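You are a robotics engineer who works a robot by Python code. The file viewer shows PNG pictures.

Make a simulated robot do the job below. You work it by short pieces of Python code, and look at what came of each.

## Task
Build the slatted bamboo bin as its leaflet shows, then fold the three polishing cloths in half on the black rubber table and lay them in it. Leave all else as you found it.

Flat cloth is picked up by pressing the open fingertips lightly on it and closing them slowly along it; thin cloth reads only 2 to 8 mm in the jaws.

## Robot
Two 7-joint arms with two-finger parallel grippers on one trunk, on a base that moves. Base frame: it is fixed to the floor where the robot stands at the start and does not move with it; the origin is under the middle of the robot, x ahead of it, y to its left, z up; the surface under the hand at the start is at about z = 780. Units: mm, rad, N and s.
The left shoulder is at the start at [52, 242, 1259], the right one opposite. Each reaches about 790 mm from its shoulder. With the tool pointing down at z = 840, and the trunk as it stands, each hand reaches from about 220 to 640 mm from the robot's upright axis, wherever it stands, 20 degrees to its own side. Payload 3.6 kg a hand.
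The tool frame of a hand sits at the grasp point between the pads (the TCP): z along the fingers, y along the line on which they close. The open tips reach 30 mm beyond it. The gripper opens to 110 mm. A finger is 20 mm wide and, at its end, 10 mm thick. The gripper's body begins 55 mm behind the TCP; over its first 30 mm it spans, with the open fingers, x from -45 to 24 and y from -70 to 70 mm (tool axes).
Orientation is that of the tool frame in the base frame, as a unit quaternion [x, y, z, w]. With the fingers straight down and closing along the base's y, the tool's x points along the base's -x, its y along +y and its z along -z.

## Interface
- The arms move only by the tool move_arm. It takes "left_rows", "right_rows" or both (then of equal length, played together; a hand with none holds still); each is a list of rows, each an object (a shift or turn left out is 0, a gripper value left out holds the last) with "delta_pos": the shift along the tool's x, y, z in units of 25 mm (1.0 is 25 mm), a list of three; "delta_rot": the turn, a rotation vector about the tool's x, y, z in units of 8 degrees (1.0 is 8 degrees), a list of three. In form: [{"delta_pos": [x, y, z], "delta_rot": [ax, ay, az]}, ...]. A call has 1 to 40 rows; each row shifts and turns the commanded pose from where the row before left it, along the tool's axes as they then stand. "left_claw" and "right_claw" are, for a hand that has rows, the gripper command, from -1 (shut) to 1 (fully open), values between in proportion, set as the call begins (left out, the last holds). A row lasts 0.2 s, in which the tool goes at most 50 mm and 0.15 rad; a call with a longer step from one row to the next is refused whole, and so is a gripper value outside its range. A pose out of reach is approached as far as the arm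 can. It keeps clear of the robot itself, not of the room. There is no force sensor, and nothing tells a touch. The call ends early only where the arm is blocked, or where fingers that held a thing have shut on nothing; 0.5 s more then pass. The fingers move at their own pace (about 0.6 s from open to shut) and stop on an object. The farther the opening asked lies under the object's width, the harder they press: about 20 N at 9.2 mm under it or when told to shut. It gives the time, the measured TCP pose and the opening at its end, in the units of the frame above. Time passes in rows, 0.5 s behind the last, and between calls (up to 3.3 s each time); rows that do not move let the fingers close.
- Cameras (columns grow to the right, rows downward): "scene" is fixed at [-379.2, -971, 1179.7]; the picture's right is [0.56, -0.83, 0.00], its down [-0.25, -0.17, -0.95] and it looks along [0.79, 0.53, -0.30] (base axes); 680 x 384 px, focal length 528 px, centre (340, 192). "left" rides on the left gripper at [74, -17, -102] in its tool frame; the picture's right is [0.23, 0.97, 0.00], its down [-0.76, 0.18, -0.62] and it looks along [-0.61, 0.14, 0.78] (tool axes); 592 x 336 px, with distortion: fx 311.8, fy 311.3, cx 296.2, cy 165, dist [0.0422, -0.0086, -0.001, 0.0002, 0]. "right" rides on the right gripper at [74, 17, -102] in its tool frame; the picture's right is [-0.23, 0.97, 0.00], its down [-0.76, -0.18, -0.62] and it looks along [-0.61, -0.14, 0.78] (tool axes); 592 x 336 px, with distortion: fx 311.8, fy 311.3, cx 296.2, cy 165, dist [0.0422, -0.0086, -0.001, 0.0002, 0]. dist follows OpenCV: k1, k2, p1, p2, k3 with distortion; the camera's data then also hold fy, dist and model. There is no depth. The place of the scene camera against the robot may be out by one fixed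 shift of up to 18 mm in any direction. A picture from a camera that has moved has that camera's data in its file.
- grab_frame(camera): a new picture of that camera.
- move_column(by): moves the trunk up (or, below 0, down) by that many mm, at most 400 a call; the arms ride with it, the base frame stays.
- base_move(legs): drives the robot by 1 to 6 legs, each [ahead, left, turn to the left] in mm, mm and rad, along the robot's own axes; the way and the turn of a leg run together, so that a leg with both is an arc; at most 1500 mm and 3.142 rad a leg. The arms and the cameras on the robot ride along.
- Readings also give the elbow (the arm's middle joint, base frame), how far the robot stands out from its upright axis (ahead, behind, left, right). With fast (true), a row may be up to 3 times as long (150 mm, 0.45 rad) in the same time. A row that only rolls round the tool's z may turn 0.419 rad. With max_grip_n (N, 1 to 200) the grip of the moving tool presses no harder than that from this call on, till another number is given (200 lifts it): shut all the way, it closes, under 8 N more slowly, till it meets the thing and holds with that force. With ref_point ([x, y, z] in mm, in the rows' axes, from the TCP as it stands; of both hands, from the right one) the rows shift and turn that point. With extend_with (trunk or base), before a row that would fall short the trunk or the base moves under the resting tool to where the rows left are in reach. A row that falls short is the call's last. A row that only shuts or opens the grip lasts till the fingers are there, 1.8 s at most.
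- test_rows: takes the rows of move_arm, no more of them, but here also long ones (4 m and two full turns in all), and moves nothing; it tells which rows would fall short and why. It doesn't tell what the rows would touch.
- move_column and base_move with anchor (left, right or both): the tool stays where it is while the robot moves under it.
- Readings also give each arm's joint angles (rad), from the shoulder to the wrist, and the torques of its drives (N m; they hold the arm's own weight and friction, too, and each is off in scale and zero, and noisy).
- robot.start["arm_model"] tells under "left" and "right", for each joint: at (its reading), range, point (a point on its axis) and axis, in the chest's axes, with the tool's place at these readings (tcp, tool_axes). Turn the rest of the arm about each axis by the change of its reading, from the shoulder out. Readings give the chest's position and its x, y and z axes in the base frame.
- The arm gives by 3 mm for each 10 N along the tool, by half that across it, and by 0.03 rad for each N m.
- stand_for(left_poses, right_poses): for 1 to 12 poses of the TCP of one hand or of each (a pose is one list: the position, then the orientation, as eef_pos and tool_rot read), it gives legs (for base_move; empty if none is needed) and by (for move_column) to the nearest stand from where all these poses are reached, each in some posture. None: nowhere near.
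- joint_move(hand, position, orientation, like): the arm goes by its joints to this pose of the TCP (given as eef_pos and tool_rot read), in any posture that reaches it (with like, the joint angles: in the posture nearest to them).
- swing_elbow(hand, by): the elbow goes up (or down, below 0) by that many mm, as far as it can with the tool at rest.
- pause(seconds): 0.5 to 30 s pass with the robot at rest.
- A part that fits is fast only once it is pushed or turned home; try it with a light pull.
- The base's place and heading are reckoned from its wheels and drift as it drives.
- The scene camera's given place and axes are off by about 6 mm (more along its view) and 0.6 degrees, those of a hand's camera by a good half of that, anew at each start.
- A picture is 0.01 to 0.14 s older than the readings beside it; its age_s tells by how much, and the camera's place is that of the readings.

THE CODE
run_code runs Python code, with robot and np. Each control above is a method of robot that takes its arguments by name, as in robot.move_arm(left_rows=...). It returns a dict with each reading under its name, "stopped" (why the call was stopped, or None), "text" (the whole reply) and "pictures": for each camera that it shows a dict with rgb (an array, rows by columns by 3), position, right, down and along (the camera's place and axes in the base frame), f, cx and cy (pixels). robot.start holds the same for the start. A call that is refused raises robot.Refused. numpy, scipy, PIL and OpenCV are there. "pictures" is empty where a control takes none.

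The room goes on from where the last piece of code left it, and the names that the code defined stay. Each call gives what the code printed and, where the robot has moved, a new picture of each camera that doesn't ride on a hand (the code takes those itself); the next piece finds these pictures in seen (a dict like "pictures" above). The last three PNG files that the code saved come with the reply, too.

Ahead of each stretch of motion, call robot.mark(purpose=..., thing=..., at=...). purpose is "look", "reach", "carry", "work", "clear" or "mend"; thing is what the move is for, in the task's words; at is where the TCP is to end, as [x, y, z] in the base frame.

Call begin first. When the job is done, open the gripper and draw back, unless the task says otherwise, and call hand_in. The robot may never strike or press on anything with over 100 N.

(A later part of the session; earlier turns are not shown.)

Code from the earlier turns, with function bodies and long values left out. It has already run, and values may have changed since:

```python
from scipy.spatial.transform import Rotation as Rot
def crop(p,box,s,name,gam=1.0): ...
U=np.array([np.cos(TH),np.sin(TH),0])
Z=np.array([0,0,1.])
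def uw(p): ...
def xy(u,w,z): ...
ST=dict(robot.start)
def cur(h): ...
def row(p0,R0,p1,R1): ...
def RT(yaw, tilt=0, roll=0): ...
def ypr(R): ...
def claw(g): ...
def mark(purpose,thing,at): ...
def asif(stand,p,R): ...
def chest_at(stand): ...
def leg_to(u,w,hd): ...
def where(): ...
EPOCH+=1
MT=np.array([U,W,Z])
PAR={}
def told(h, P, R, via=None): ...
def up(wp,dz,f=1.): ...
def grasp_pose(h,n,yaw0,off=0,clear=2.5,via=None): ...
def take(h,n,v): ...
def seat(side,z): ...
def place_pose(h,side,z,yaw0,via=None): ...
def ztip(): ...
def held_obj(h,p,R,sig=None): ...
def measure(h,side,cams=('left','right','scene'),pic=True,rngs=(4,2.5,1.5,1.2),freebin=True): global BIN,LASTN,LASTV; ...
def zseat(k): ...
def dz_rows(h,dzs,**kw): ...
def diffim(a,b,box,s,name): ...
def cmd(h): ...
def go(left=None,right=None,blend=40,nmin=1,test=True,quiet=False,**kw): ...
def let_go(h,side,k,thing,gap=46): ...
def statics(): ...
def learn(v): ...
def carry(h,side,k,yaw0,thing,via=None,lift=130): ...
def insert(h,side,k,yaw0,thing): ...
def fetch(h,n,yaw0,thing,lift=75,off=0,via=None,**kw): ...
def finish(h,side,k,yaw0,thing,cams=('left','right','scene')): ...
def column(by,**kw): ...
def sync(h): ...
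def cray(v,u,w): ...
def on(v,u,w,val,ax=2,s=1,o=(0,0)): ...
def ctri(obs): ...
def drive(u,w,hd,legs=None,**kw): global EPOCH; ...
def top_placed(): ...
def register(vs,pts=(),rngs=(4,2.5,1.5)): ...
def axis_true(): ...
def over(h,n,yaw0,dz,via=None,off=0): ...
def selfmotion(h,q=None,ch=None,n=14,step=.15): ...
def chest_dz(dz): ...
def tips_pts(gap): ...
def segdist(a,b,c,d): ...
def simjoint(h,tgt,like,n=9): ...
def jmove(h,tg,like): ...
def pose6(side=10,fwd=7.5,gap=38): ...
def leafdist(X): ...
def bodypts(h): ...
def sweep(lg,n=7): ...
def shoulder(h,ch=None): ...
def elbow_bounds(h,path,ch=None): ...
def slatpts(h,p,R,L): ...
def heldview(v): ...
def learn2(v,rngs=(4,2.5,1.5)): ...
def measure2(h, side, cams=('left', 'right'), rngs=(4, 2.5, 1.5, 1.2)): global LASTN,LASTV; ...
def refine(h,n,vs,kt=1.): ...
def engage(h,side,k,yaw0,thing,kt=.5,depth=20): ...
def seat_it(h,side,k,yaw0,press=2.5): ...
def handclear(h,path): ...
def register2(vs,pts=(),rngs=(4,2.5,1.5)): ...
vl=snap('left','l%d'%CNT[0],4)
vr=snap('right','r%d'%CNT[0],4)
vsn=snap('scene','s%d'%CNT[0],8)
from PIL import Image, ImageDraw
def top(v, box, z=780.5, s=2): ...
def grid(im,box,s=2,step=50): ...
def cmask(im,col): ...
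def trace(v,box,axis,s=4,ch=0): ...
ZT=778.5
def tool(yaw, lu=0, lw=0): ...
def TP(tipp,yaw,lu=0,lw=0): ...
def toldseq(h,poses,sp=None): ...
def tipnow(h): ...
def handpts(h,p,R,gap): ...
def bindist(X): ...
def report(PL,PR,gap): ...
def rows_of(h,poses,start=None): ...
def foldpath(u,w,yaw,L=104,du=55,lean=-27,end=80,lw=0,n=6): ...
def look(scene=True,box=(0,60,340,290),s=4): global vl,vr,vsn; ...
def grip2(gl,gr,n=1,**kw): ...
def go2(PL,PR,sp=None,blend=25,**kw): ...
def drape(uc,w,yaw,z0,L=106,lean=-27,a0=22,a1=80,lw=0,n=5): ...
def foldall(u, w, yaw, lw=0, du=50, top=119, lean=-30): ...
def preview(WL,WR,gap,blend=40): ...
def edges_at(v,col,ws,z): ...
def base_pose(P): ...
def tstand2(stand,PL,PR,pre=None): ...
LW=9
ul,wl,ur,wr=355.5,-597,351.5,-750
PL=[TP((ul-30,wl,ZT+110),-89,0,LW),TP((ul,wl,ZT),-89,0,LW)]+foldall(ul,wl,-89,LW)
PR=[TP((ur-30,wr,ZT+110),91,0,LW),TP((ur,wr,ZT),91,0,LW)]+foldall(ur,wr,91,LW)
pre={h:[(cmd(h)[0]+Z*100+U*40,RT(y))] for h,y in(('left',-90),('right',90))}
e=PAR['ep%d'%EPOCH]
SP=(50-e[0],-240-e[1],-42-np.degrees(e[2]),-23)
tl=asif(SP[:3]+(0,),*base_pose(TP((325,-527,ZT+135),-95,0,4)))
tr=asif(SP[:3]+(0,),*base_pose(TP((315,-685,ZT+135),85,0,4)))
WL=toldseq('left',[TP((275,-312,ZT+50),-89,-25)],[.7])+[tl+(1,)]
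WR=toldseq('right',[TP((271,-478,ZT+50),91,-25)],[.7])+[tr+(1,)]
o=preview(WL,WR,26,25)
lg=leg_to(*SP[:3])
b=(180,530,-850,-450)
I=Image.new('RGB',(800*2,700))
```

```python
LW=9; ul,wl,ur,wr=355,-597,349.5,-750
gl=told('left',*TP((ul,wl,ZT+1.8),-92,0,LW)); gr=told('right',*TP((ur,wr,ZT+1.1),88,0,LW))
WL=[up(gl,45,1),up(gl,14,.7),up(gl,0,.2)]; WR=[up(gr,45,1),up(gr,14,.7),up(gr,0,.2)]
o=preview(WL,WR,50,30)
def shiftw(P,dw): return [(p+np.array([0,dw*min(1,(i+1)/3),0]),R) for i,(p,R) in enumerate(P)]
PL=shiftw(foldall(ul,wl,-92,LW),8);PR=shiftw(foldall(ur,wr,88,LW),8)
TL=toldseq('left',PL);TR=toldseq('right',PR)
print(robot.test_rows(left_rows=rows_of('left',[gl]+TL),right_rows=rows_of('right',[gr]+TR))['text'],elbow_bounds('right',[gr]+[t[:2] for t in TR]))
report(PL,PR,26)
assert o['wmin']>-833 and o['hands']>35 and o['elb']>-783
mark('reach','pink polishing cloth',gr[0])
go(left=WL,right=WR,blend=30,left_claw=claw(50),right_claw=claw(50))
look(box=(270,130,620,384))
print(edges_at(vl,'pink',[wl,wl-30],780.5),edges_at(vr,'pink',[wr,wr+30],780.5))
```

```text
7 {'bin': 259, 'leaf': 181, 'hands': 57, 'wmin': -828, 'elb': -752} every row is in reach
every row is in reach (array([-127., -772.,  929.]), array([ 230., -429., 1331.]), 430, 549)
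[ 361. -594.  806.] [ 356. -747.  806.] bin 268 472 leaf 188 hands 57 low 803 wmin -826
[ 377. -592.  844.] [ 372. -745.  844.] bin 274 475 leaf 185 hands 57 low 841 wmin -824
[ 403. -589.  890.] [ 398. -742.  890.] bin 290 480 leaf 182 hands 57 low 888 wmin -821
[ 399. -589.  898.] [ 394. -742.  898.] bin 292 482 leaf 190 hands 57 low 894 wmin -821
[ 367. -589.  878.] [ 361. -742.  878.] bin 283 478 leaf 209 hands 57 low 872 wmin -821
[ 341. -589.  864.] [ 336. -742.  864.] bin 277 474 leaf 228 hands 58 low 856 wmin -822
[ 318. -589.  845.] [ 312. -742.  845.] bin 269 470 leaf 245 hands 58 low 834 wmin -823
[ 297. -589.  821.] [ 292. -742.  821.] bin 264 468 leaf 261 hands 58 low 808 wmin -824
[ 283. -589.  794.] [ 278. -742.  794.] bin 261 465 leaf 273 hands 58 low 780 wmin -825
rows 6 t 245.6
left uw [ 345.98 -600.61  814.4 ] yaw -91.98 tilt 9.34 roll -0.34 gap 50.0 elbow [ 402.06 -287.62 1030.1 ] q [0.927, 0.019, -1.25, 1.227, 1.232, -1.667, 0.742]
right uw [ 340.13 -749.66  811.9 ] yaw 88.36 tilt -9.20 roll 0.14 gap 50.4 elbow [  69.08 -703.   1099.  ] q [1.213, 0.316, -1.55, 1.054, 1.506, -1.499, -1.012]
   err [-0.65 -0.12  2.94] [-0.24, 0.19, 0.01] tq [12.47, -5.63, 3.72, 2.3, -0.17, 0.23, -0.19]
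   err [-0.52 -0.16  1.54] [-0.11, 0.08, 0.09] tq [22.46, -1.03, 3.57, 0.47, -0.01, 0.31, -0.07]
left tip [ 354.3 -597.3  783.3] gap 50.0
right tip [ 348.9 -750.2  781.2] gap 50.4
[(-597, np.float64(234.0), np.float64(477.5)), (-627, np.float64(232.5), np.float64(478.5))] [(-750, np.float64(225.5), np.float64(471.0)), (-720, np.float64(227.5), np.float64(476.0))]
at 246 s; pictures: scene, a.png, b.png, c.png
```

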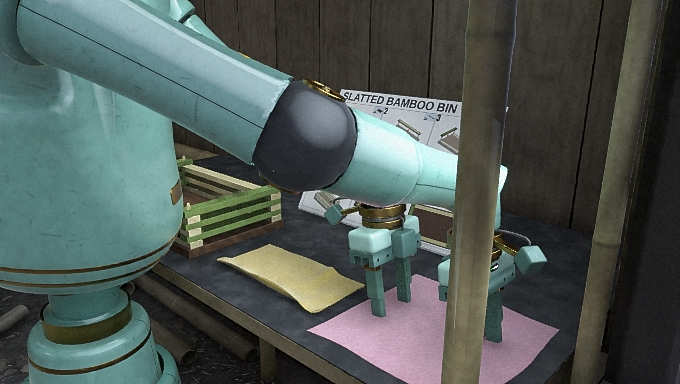

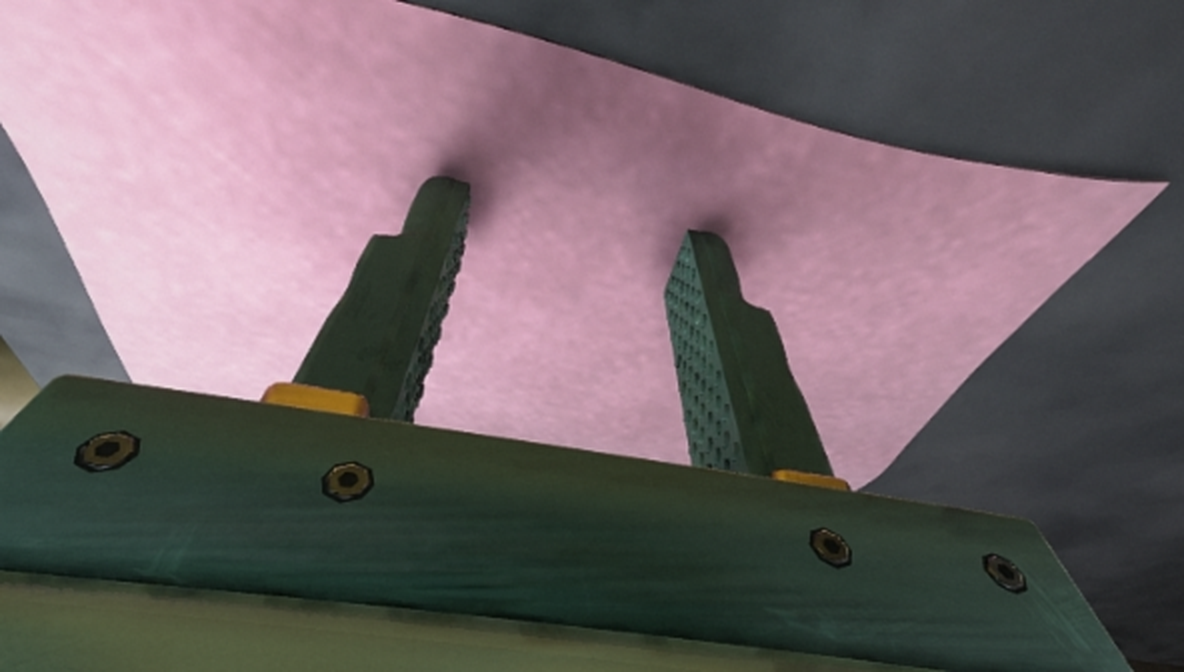

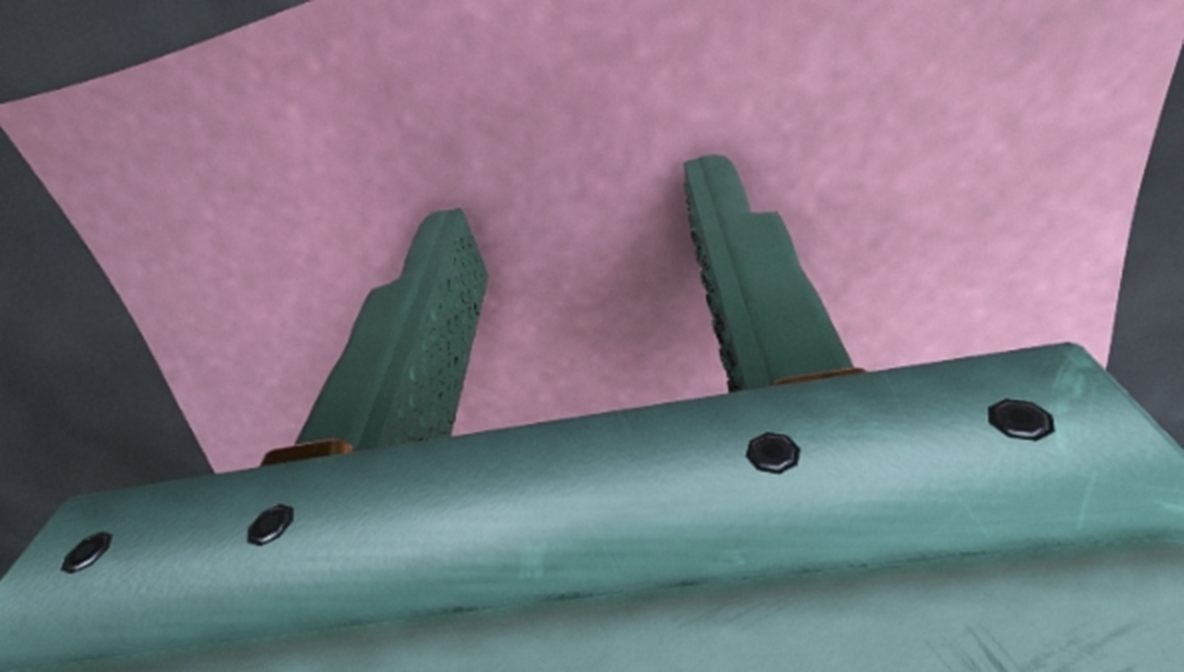

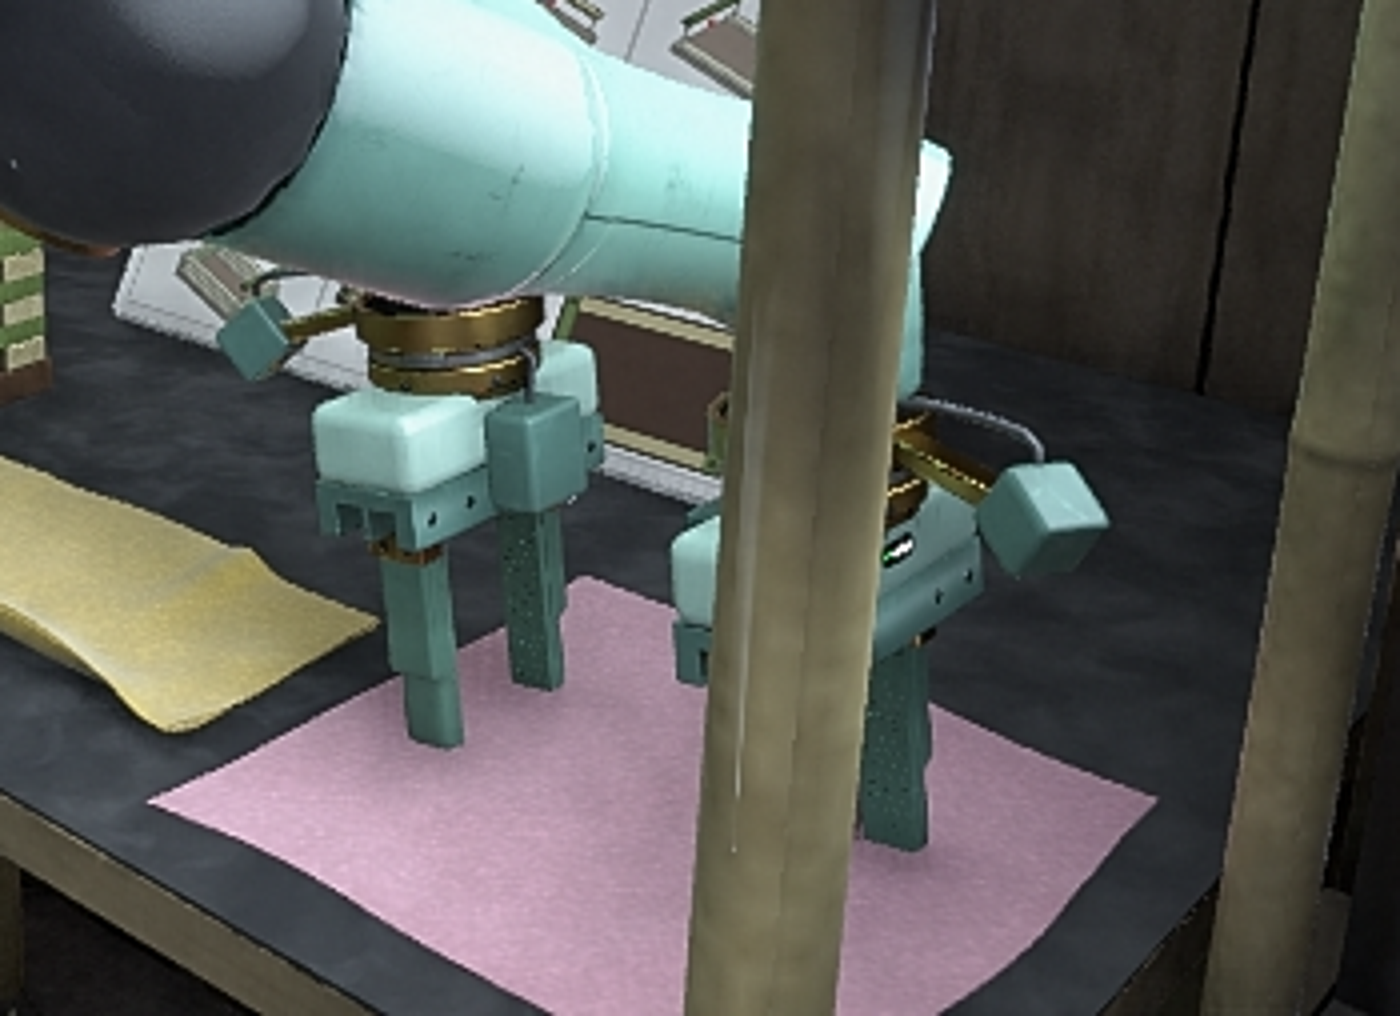

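```python
mark('work','pink polishing cloth',cur('right')[0])
grip2(-1,-1,max_grip_n=15)
look(box=(270,130,620,384))
eL=edges_at(vl,'pink',[wl,wl-30],780.5);eR=edges_at(vr,'pink',[wr,wr+30],780.5); print(eL,eR)
if min(ST['left_finger_gap'],ST['right_finger_gap'])>1.5 and abs((eL[0][1]+eL[0][2])/2-ul)<5 and abs((eR[0][1]+eR[0][2])/2-ur)<5:
    mark('work','pink polishing cloth',MT.T@PR[-1][0])
    go2(PL,PR,[.5,.55,.5,.3,.45,.5,.5,.5,.45],blend=15)
    look(box=(270,130,620,384))
```

```text
gaps 2.1 2.1 None t 247.8
left tip [ 354.1 -597.5  783.2] gap 2.1
right tip [ 349.8 -749.9  780.9] gap 2.1
[(-597, np.float64(247.5), np.float64(461.5)), (-627, np.float64(247.5), np.float64(462.0))] [(-750, np.float64(242.5), np.float64(454.5)), (-720, np.float64(245.0), np.float64(462.0))]
rows 15 t 251.4
left uw [ 259.65 -593.62  821.  ] yaw -91.45 tilt 7.83 roll -29.98 gap 2.1 elbow [ 330.78 -335.43 1033.9 ] q [0.929, -0.251, -1.616, 1.211, 1.063, -2.096, 1.417]
right uw [ 253.86 -741.75  820.4 ] yaw 88.58 tilt -7.66 roll 30.12 gap 2.1 elbow [-108.46 -743.91 1091.9 ] q [0.963, 0.873, -1.452, 1.751, 0.934, -0.892, -0.97]
   err [ 0.14 -0.42 -0.35] [0.18, 0.36, 0.22] tq [11.93, -7.82, 4.94, 3.19, -0.4, -0.42, -0.23]
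   err [-0.07 -0.09  0.29] [0.02, 0.0, 0.12] tq [18.0, 3.04, 4.76, 1.62, -0.12, 0.22, -0.03]
left tip [ 283.2 -589.3  793.8] gap 2.1
right tip [ 277.7 -742.   794.6] gap 2.1
at 251 s; pictures: scene, a.png, b.png, c.png
```

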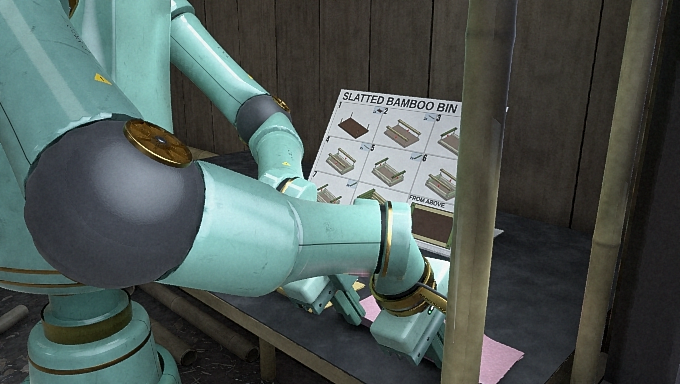

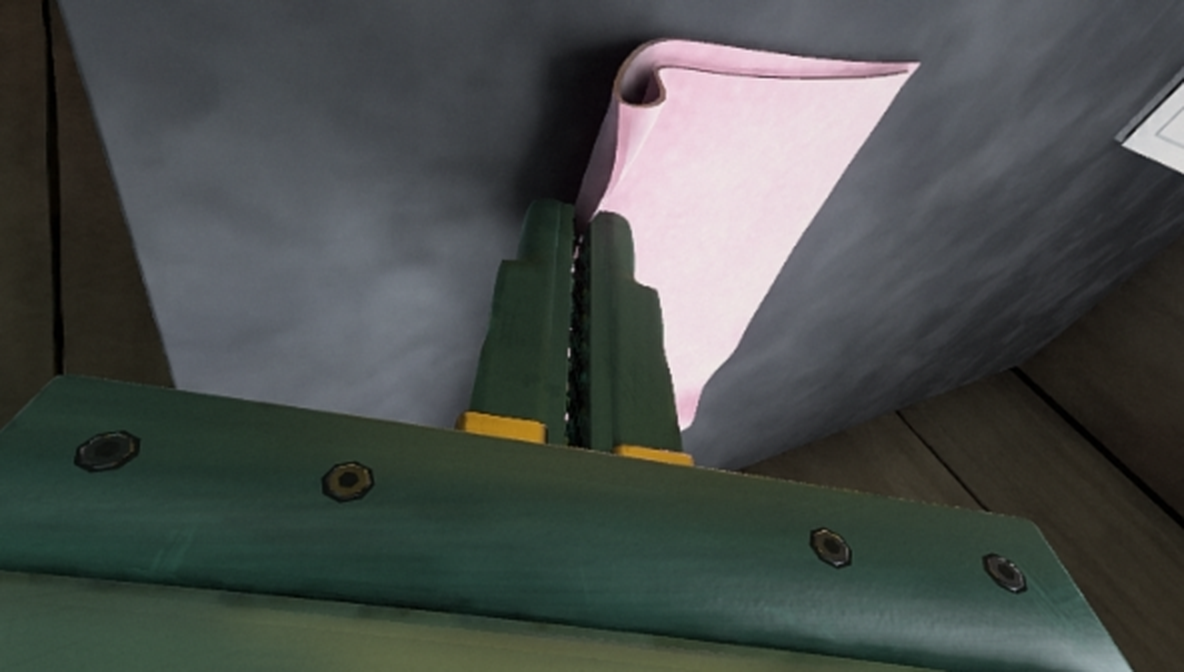

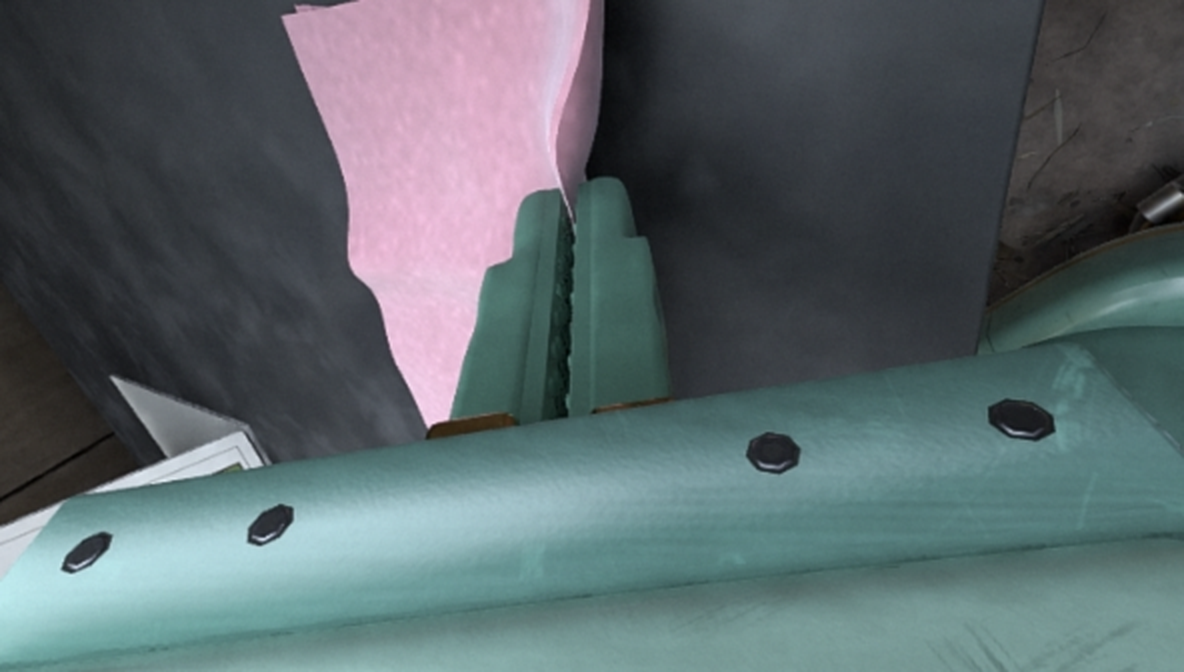

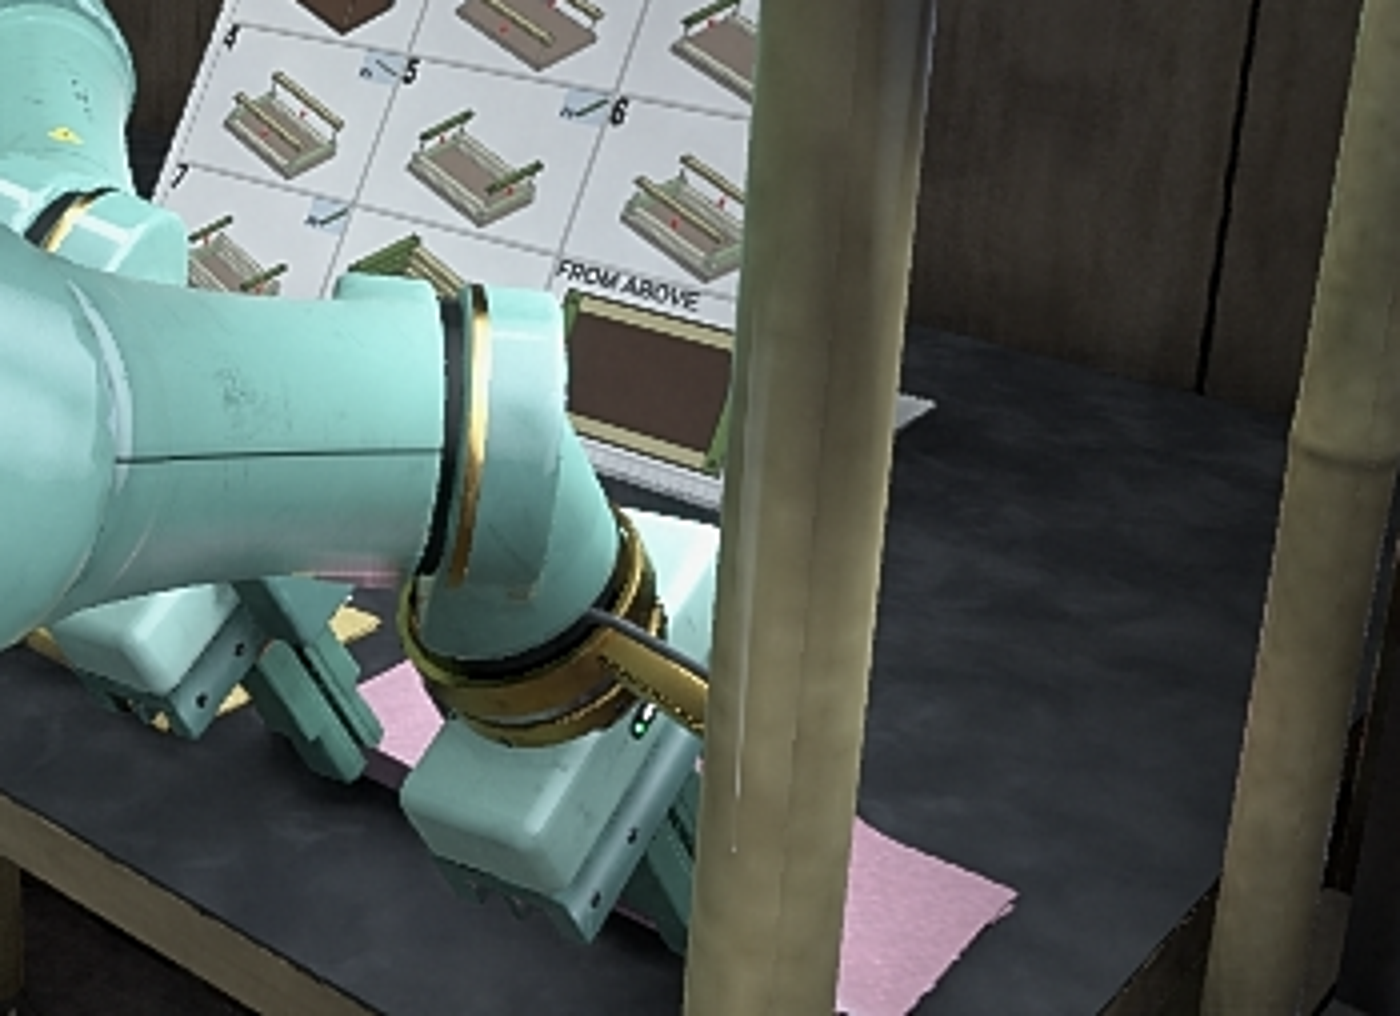

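```python
mark('clear','pink polishing cloth',cur('right')[0]+Z*35)
grip2(claw(28),claw(28))
PL=[TP((272,-589,ZT+40),-92,-24,LW),TP((276,-589,ZT+45),-92,-5,LW)]; PR=[TP((267,-742,ZT+40),88,-24,LW),TP((271,-742,ZT+45),88,-5,LW)]
go2(PL,PR,[.6,1],blend=15)
look(box=(270,130,620,384))
b=(220,440,-830,-520)
I=Image.new('RGB',(310*4,220*4*2))
I.paste(grid(top(vl,b,z=783,s=4),b,4,20),(0,0)); I.paste(grid(top(vr,b,z=783,s=4),b,4,20),(0,880)); I.save('c.png')
```

```text
gaps 28.3 28.3 None t 252.1
rows 6 t 253.7
left uw [ 264.19 -592.89  854.4 ] yaw -91.67 tilt 9.02 roll -5.50 gap 28.3 elbow [ 383.03 -307.72 1033.1 ] q [0.946, -0.066, -1.374, 1.436, 1.271, -1.927, 1.157]
right uw [ 259.71 -742.23  854.6 ] yaw 88.16 tilt -8.65 roll 4.91 gap 28.3 elbow [ -32.23 -752.94 1119.  ] q [1.211, 0.684, -1.538, 1.634, 1.466, -1.546, -0.808]
   err [-0.77 -0.29 -0.11] [-0.07, -0.0, 0.34] tq [12.58, -7.11, 4.84, 3.39, -0.37, -0.05, -0.1]
   err [ 0.29 -0.54  1.03] [0.21, 0.22, -0.12] tq [21.01, 1.02, 4.7, 0.93, -0.04, -0.06, -0.09]
left tip [ 275.3 -589.3  823.4] gap 28.3
right tip [ 271.1 -742.4  824.5] gap 28.3
at 254 s; pictures: scene, a.png, b.png, c.png
```

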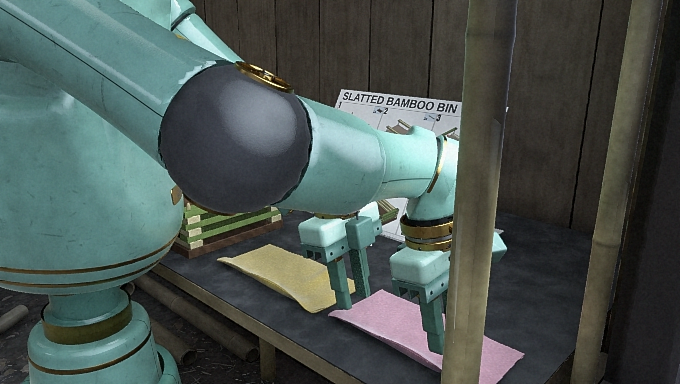

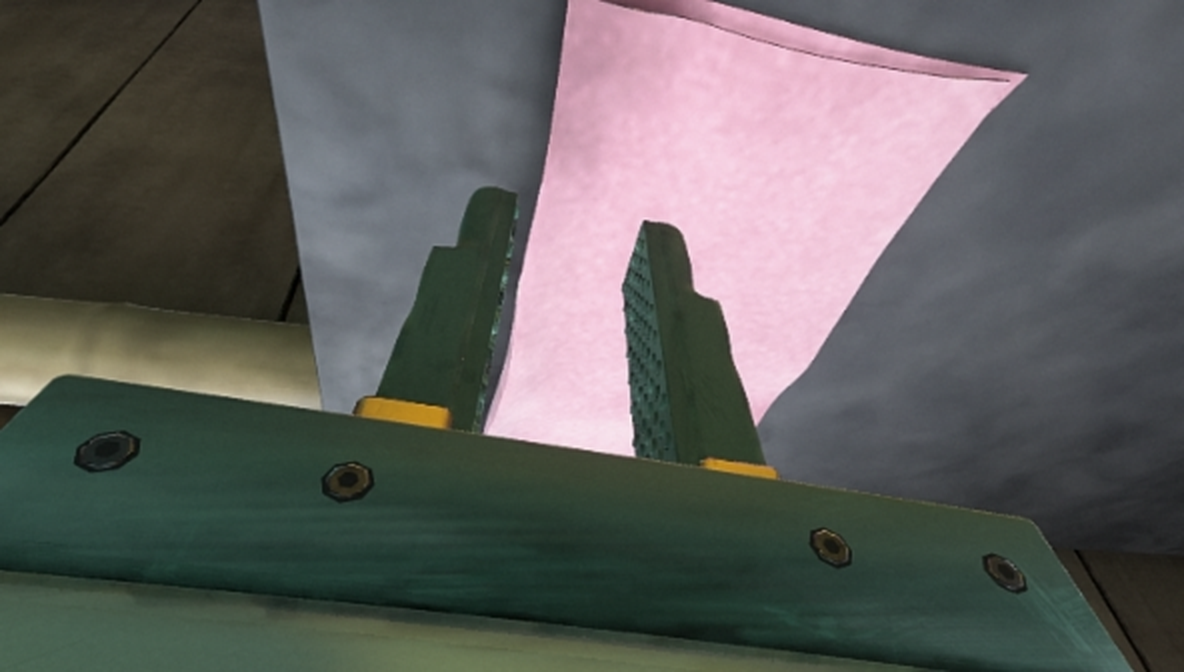

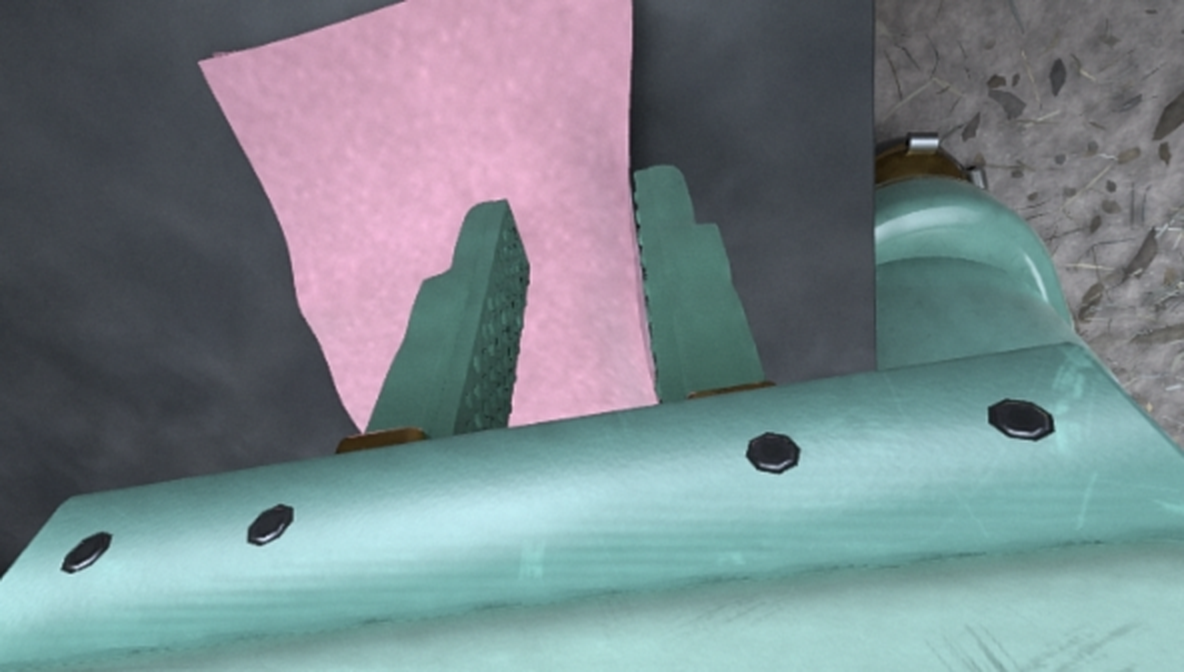

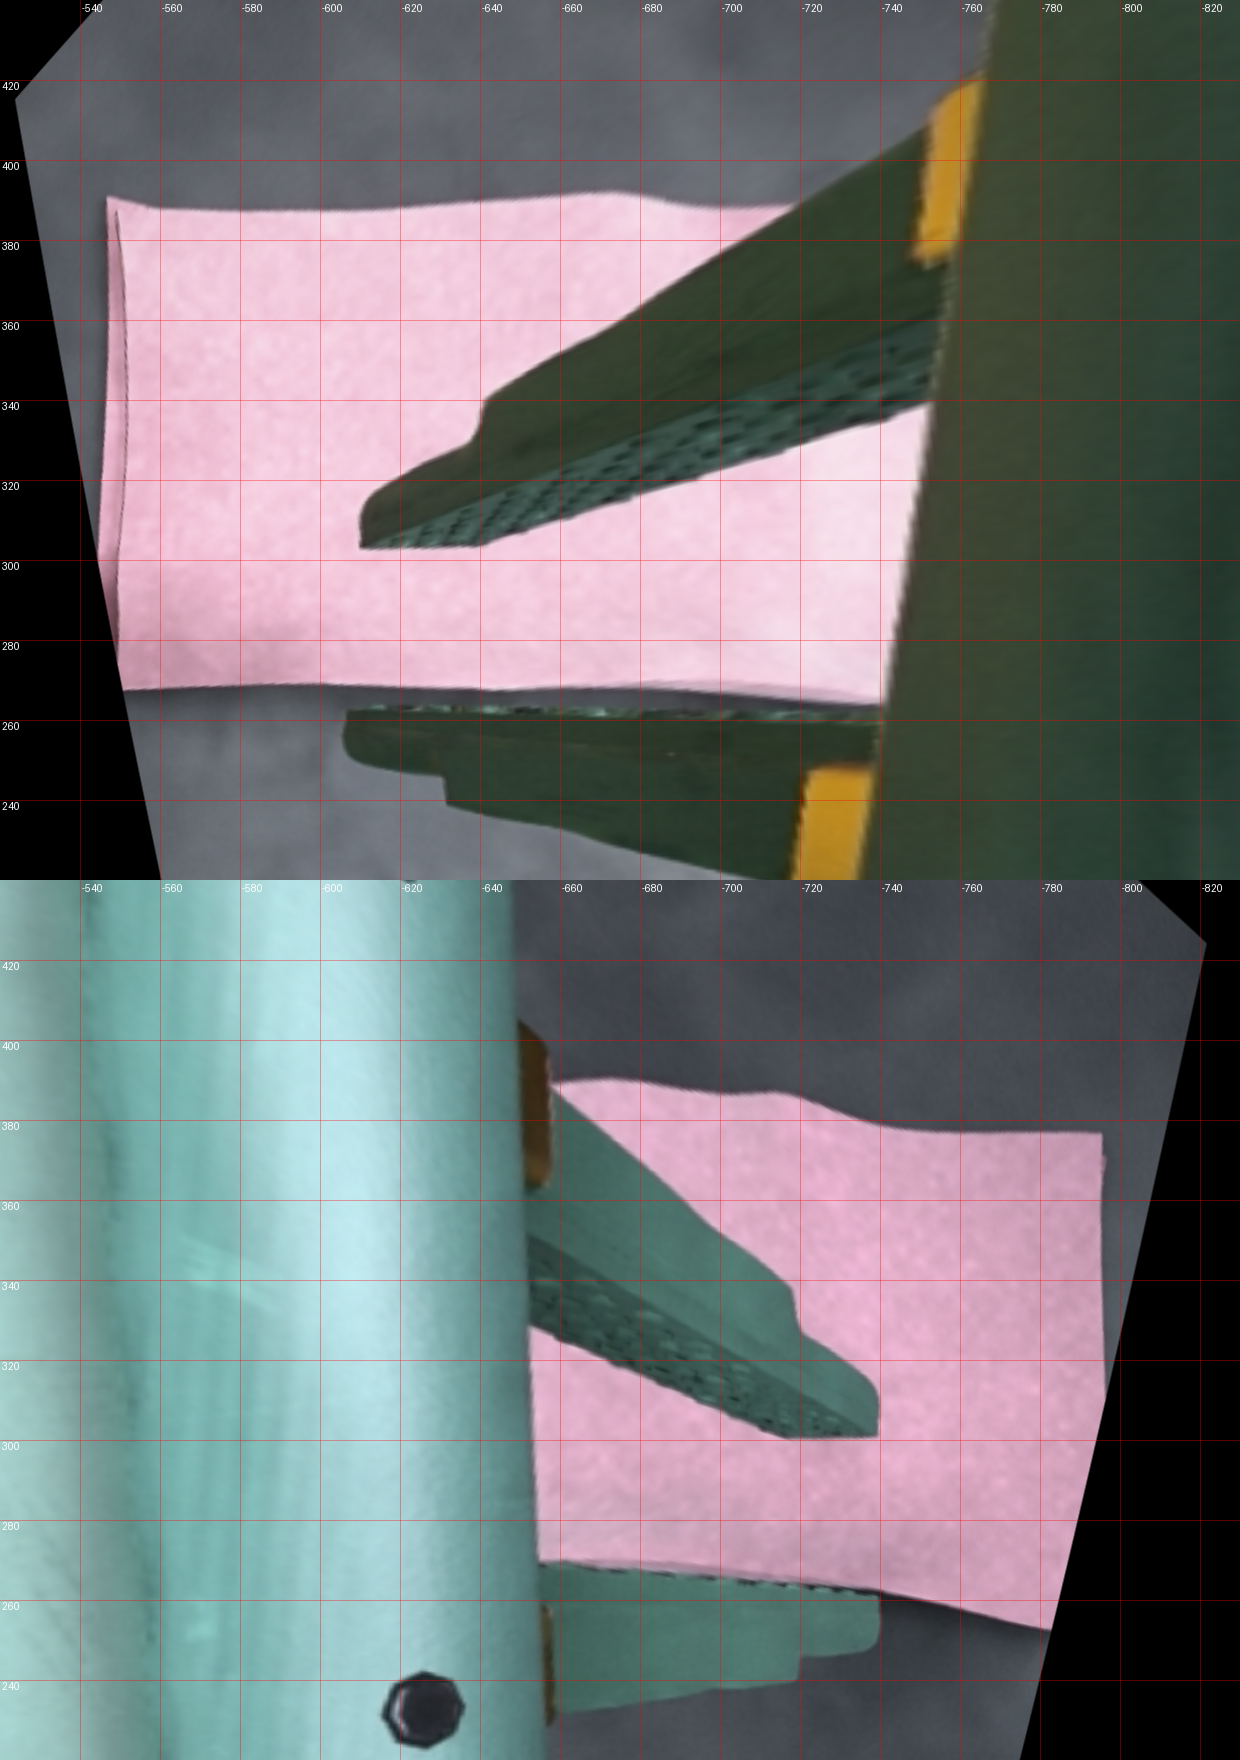

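```python
crop(vsn,(200,230,540,384),4,'a.png')
crop(vl,(260,0,400,60),9,'b.png')
# crease height: meet the scene ray with the plane of the hand camera's crease line
for px,py in[(329.5,314.5),(360,331),(400,350),(430,368)]:
    print([on(vsn,px,py,z).round(0).tolist() for z in(782,790,798)])
```

```text
[[275.0, -539.0, 782.0], [265.0, -549.0, 790.0], [256.0, -558.0, 798.0]]
[[273.0, -601.0, 782.0], [263.0, -609.0, 790.0], [254.0, -617.0, 798.0]]
[[275.0, -668.0, 782.0], [265.0, -675.0, 790.0], [256.0, -682.0, 798.0]]
[[270.0, -719.0, 782.0], [261.0, -725.0, 790.0], [251.0, -731.0, 798.0]]
at 254 s; pictures: a.png, b.png
```

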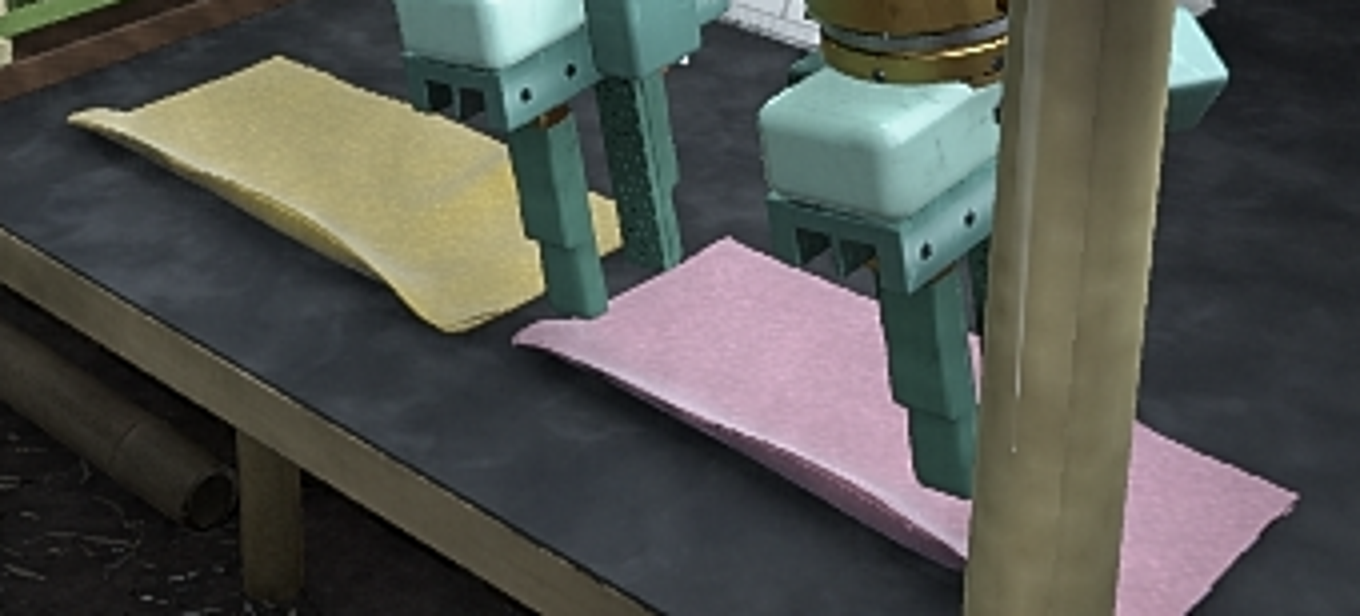

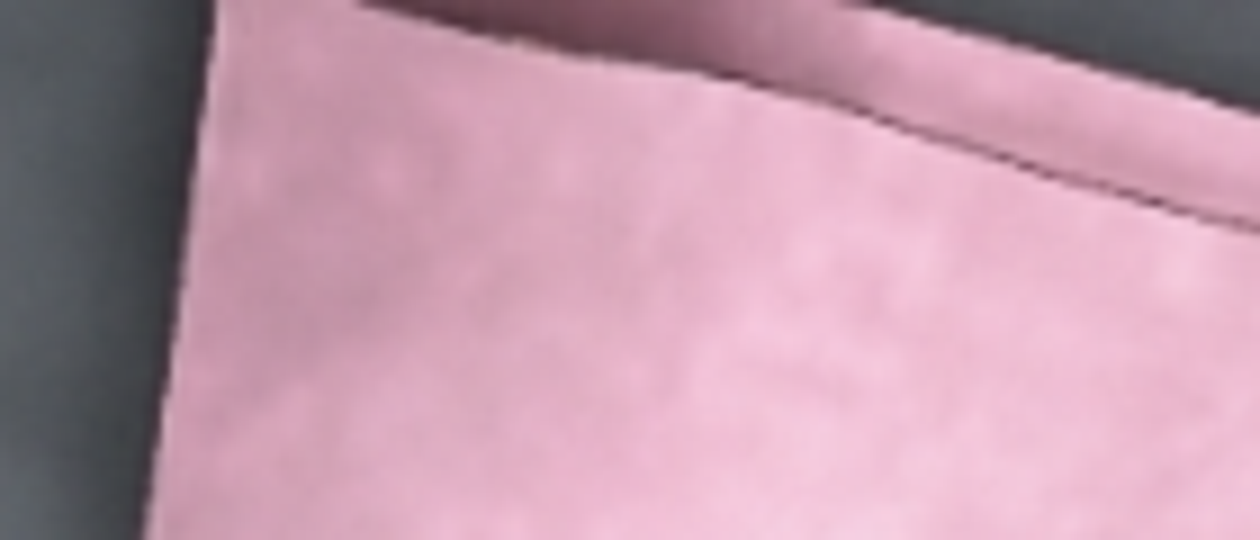

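```python
def crease_grip(thing,ucl,wl,ucr,wr,yl,yr,lw=0,gap=36,slide=14,pre=None):
    # uc: front of the crease. near finger 6 mm before it, far finger on both layers
    zl=ZT+0.9+1.6*lw/9; zr=ZT+0.2+1.6*lw/9; W_={}
    for h,uc,w,y,z in(('left',ucl,wl,yl,zl),('right',ucr,wr,yr,zr)):
        u=uc-6+gap/2
        P=list((pre or {}).get(h,[]))+[TP((u,w,z+22),y,-4,lw),TP((u,w,z),y,-4,lw),TP((u+slide,w,z),y,-4,lw)]
        W_[h]=toldseq(h,P,[1]*(len(P)-3)+[.8,.25,.16])
    return W_['left'],W_['right']
WL,WR=crease_grip('pink polishing cloth',267,-589,259,-742,-93,87,LW)
o=preview(WL,WR,36,3)
mark('reach','pink polishing cloth',WR[-1][0])
go(left=WL,right=WR,blend=3,left_claw=claw(36),right_claw=claw(36))
look(box=(270,130,620,384)); V1=(vl,vr)
grip2(-1,-1,max_grip_n=15)
look(box=(270,130,620,384))
I=Image.new('RGB',(1184,672))
for i,v in enumerate(V1+(vl,vr)): I.paste(Image.fromarray(v['rgb'].astype(np.uint8)),((i%2)*592,(i//2)*336))
I.save('c.png')
```

```text
7 {'bin': 256, 'leaf': 245, 'hands': 57, 'wmin': -821, 'elb': -765} every row is in reach
rows 6 t 255.9
left uw [ 278.2  -593.05  814.3 ] yaw -92.93 tilt 9.05 roll -3.90 gap 37.4 elbow [ 381.72 -297.8  1023.1 ] q [0.908, -0.047, -1.381, 1.332, 1.185, -1.749, 0.979]
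right uw [ 273.61 -741.09  811.9 ] yaw 87.15 tilt -8.61 roll 4.25 gap 36.8 elbow [ -10.36 -737.24 1097.1 ] q [1.147, 0.586, -1.543, 1.464, 1.398, -1.466, -0.86]
   err [-4.35 -0.46  2.3 ] [-0.02, 0.76, -0.03] tq [13.01, -3.08, 4.18, 0.99, -1.27, -0.77, -0.23]
   err [-0.41  0.38  1.35] [0.19, 0.05, -0.1] tq [20.21, -0.13, 4.33, 0.91, -0.17, 0.55, 0.05]
left tip [ 288.3 -589.5  783.3] gap 37.4
right tip [ 284.5 -741.5  781.7] gap 36.8
gaps 8.0 2.4 None t 257.6
left tip [ 289.8 -589.7  783.7] gap 8.0
right tip [ 285.5 -741.7  781.6] gap 2.4
at 258 s; pictures: scene, a.png, b.png, c.png
```

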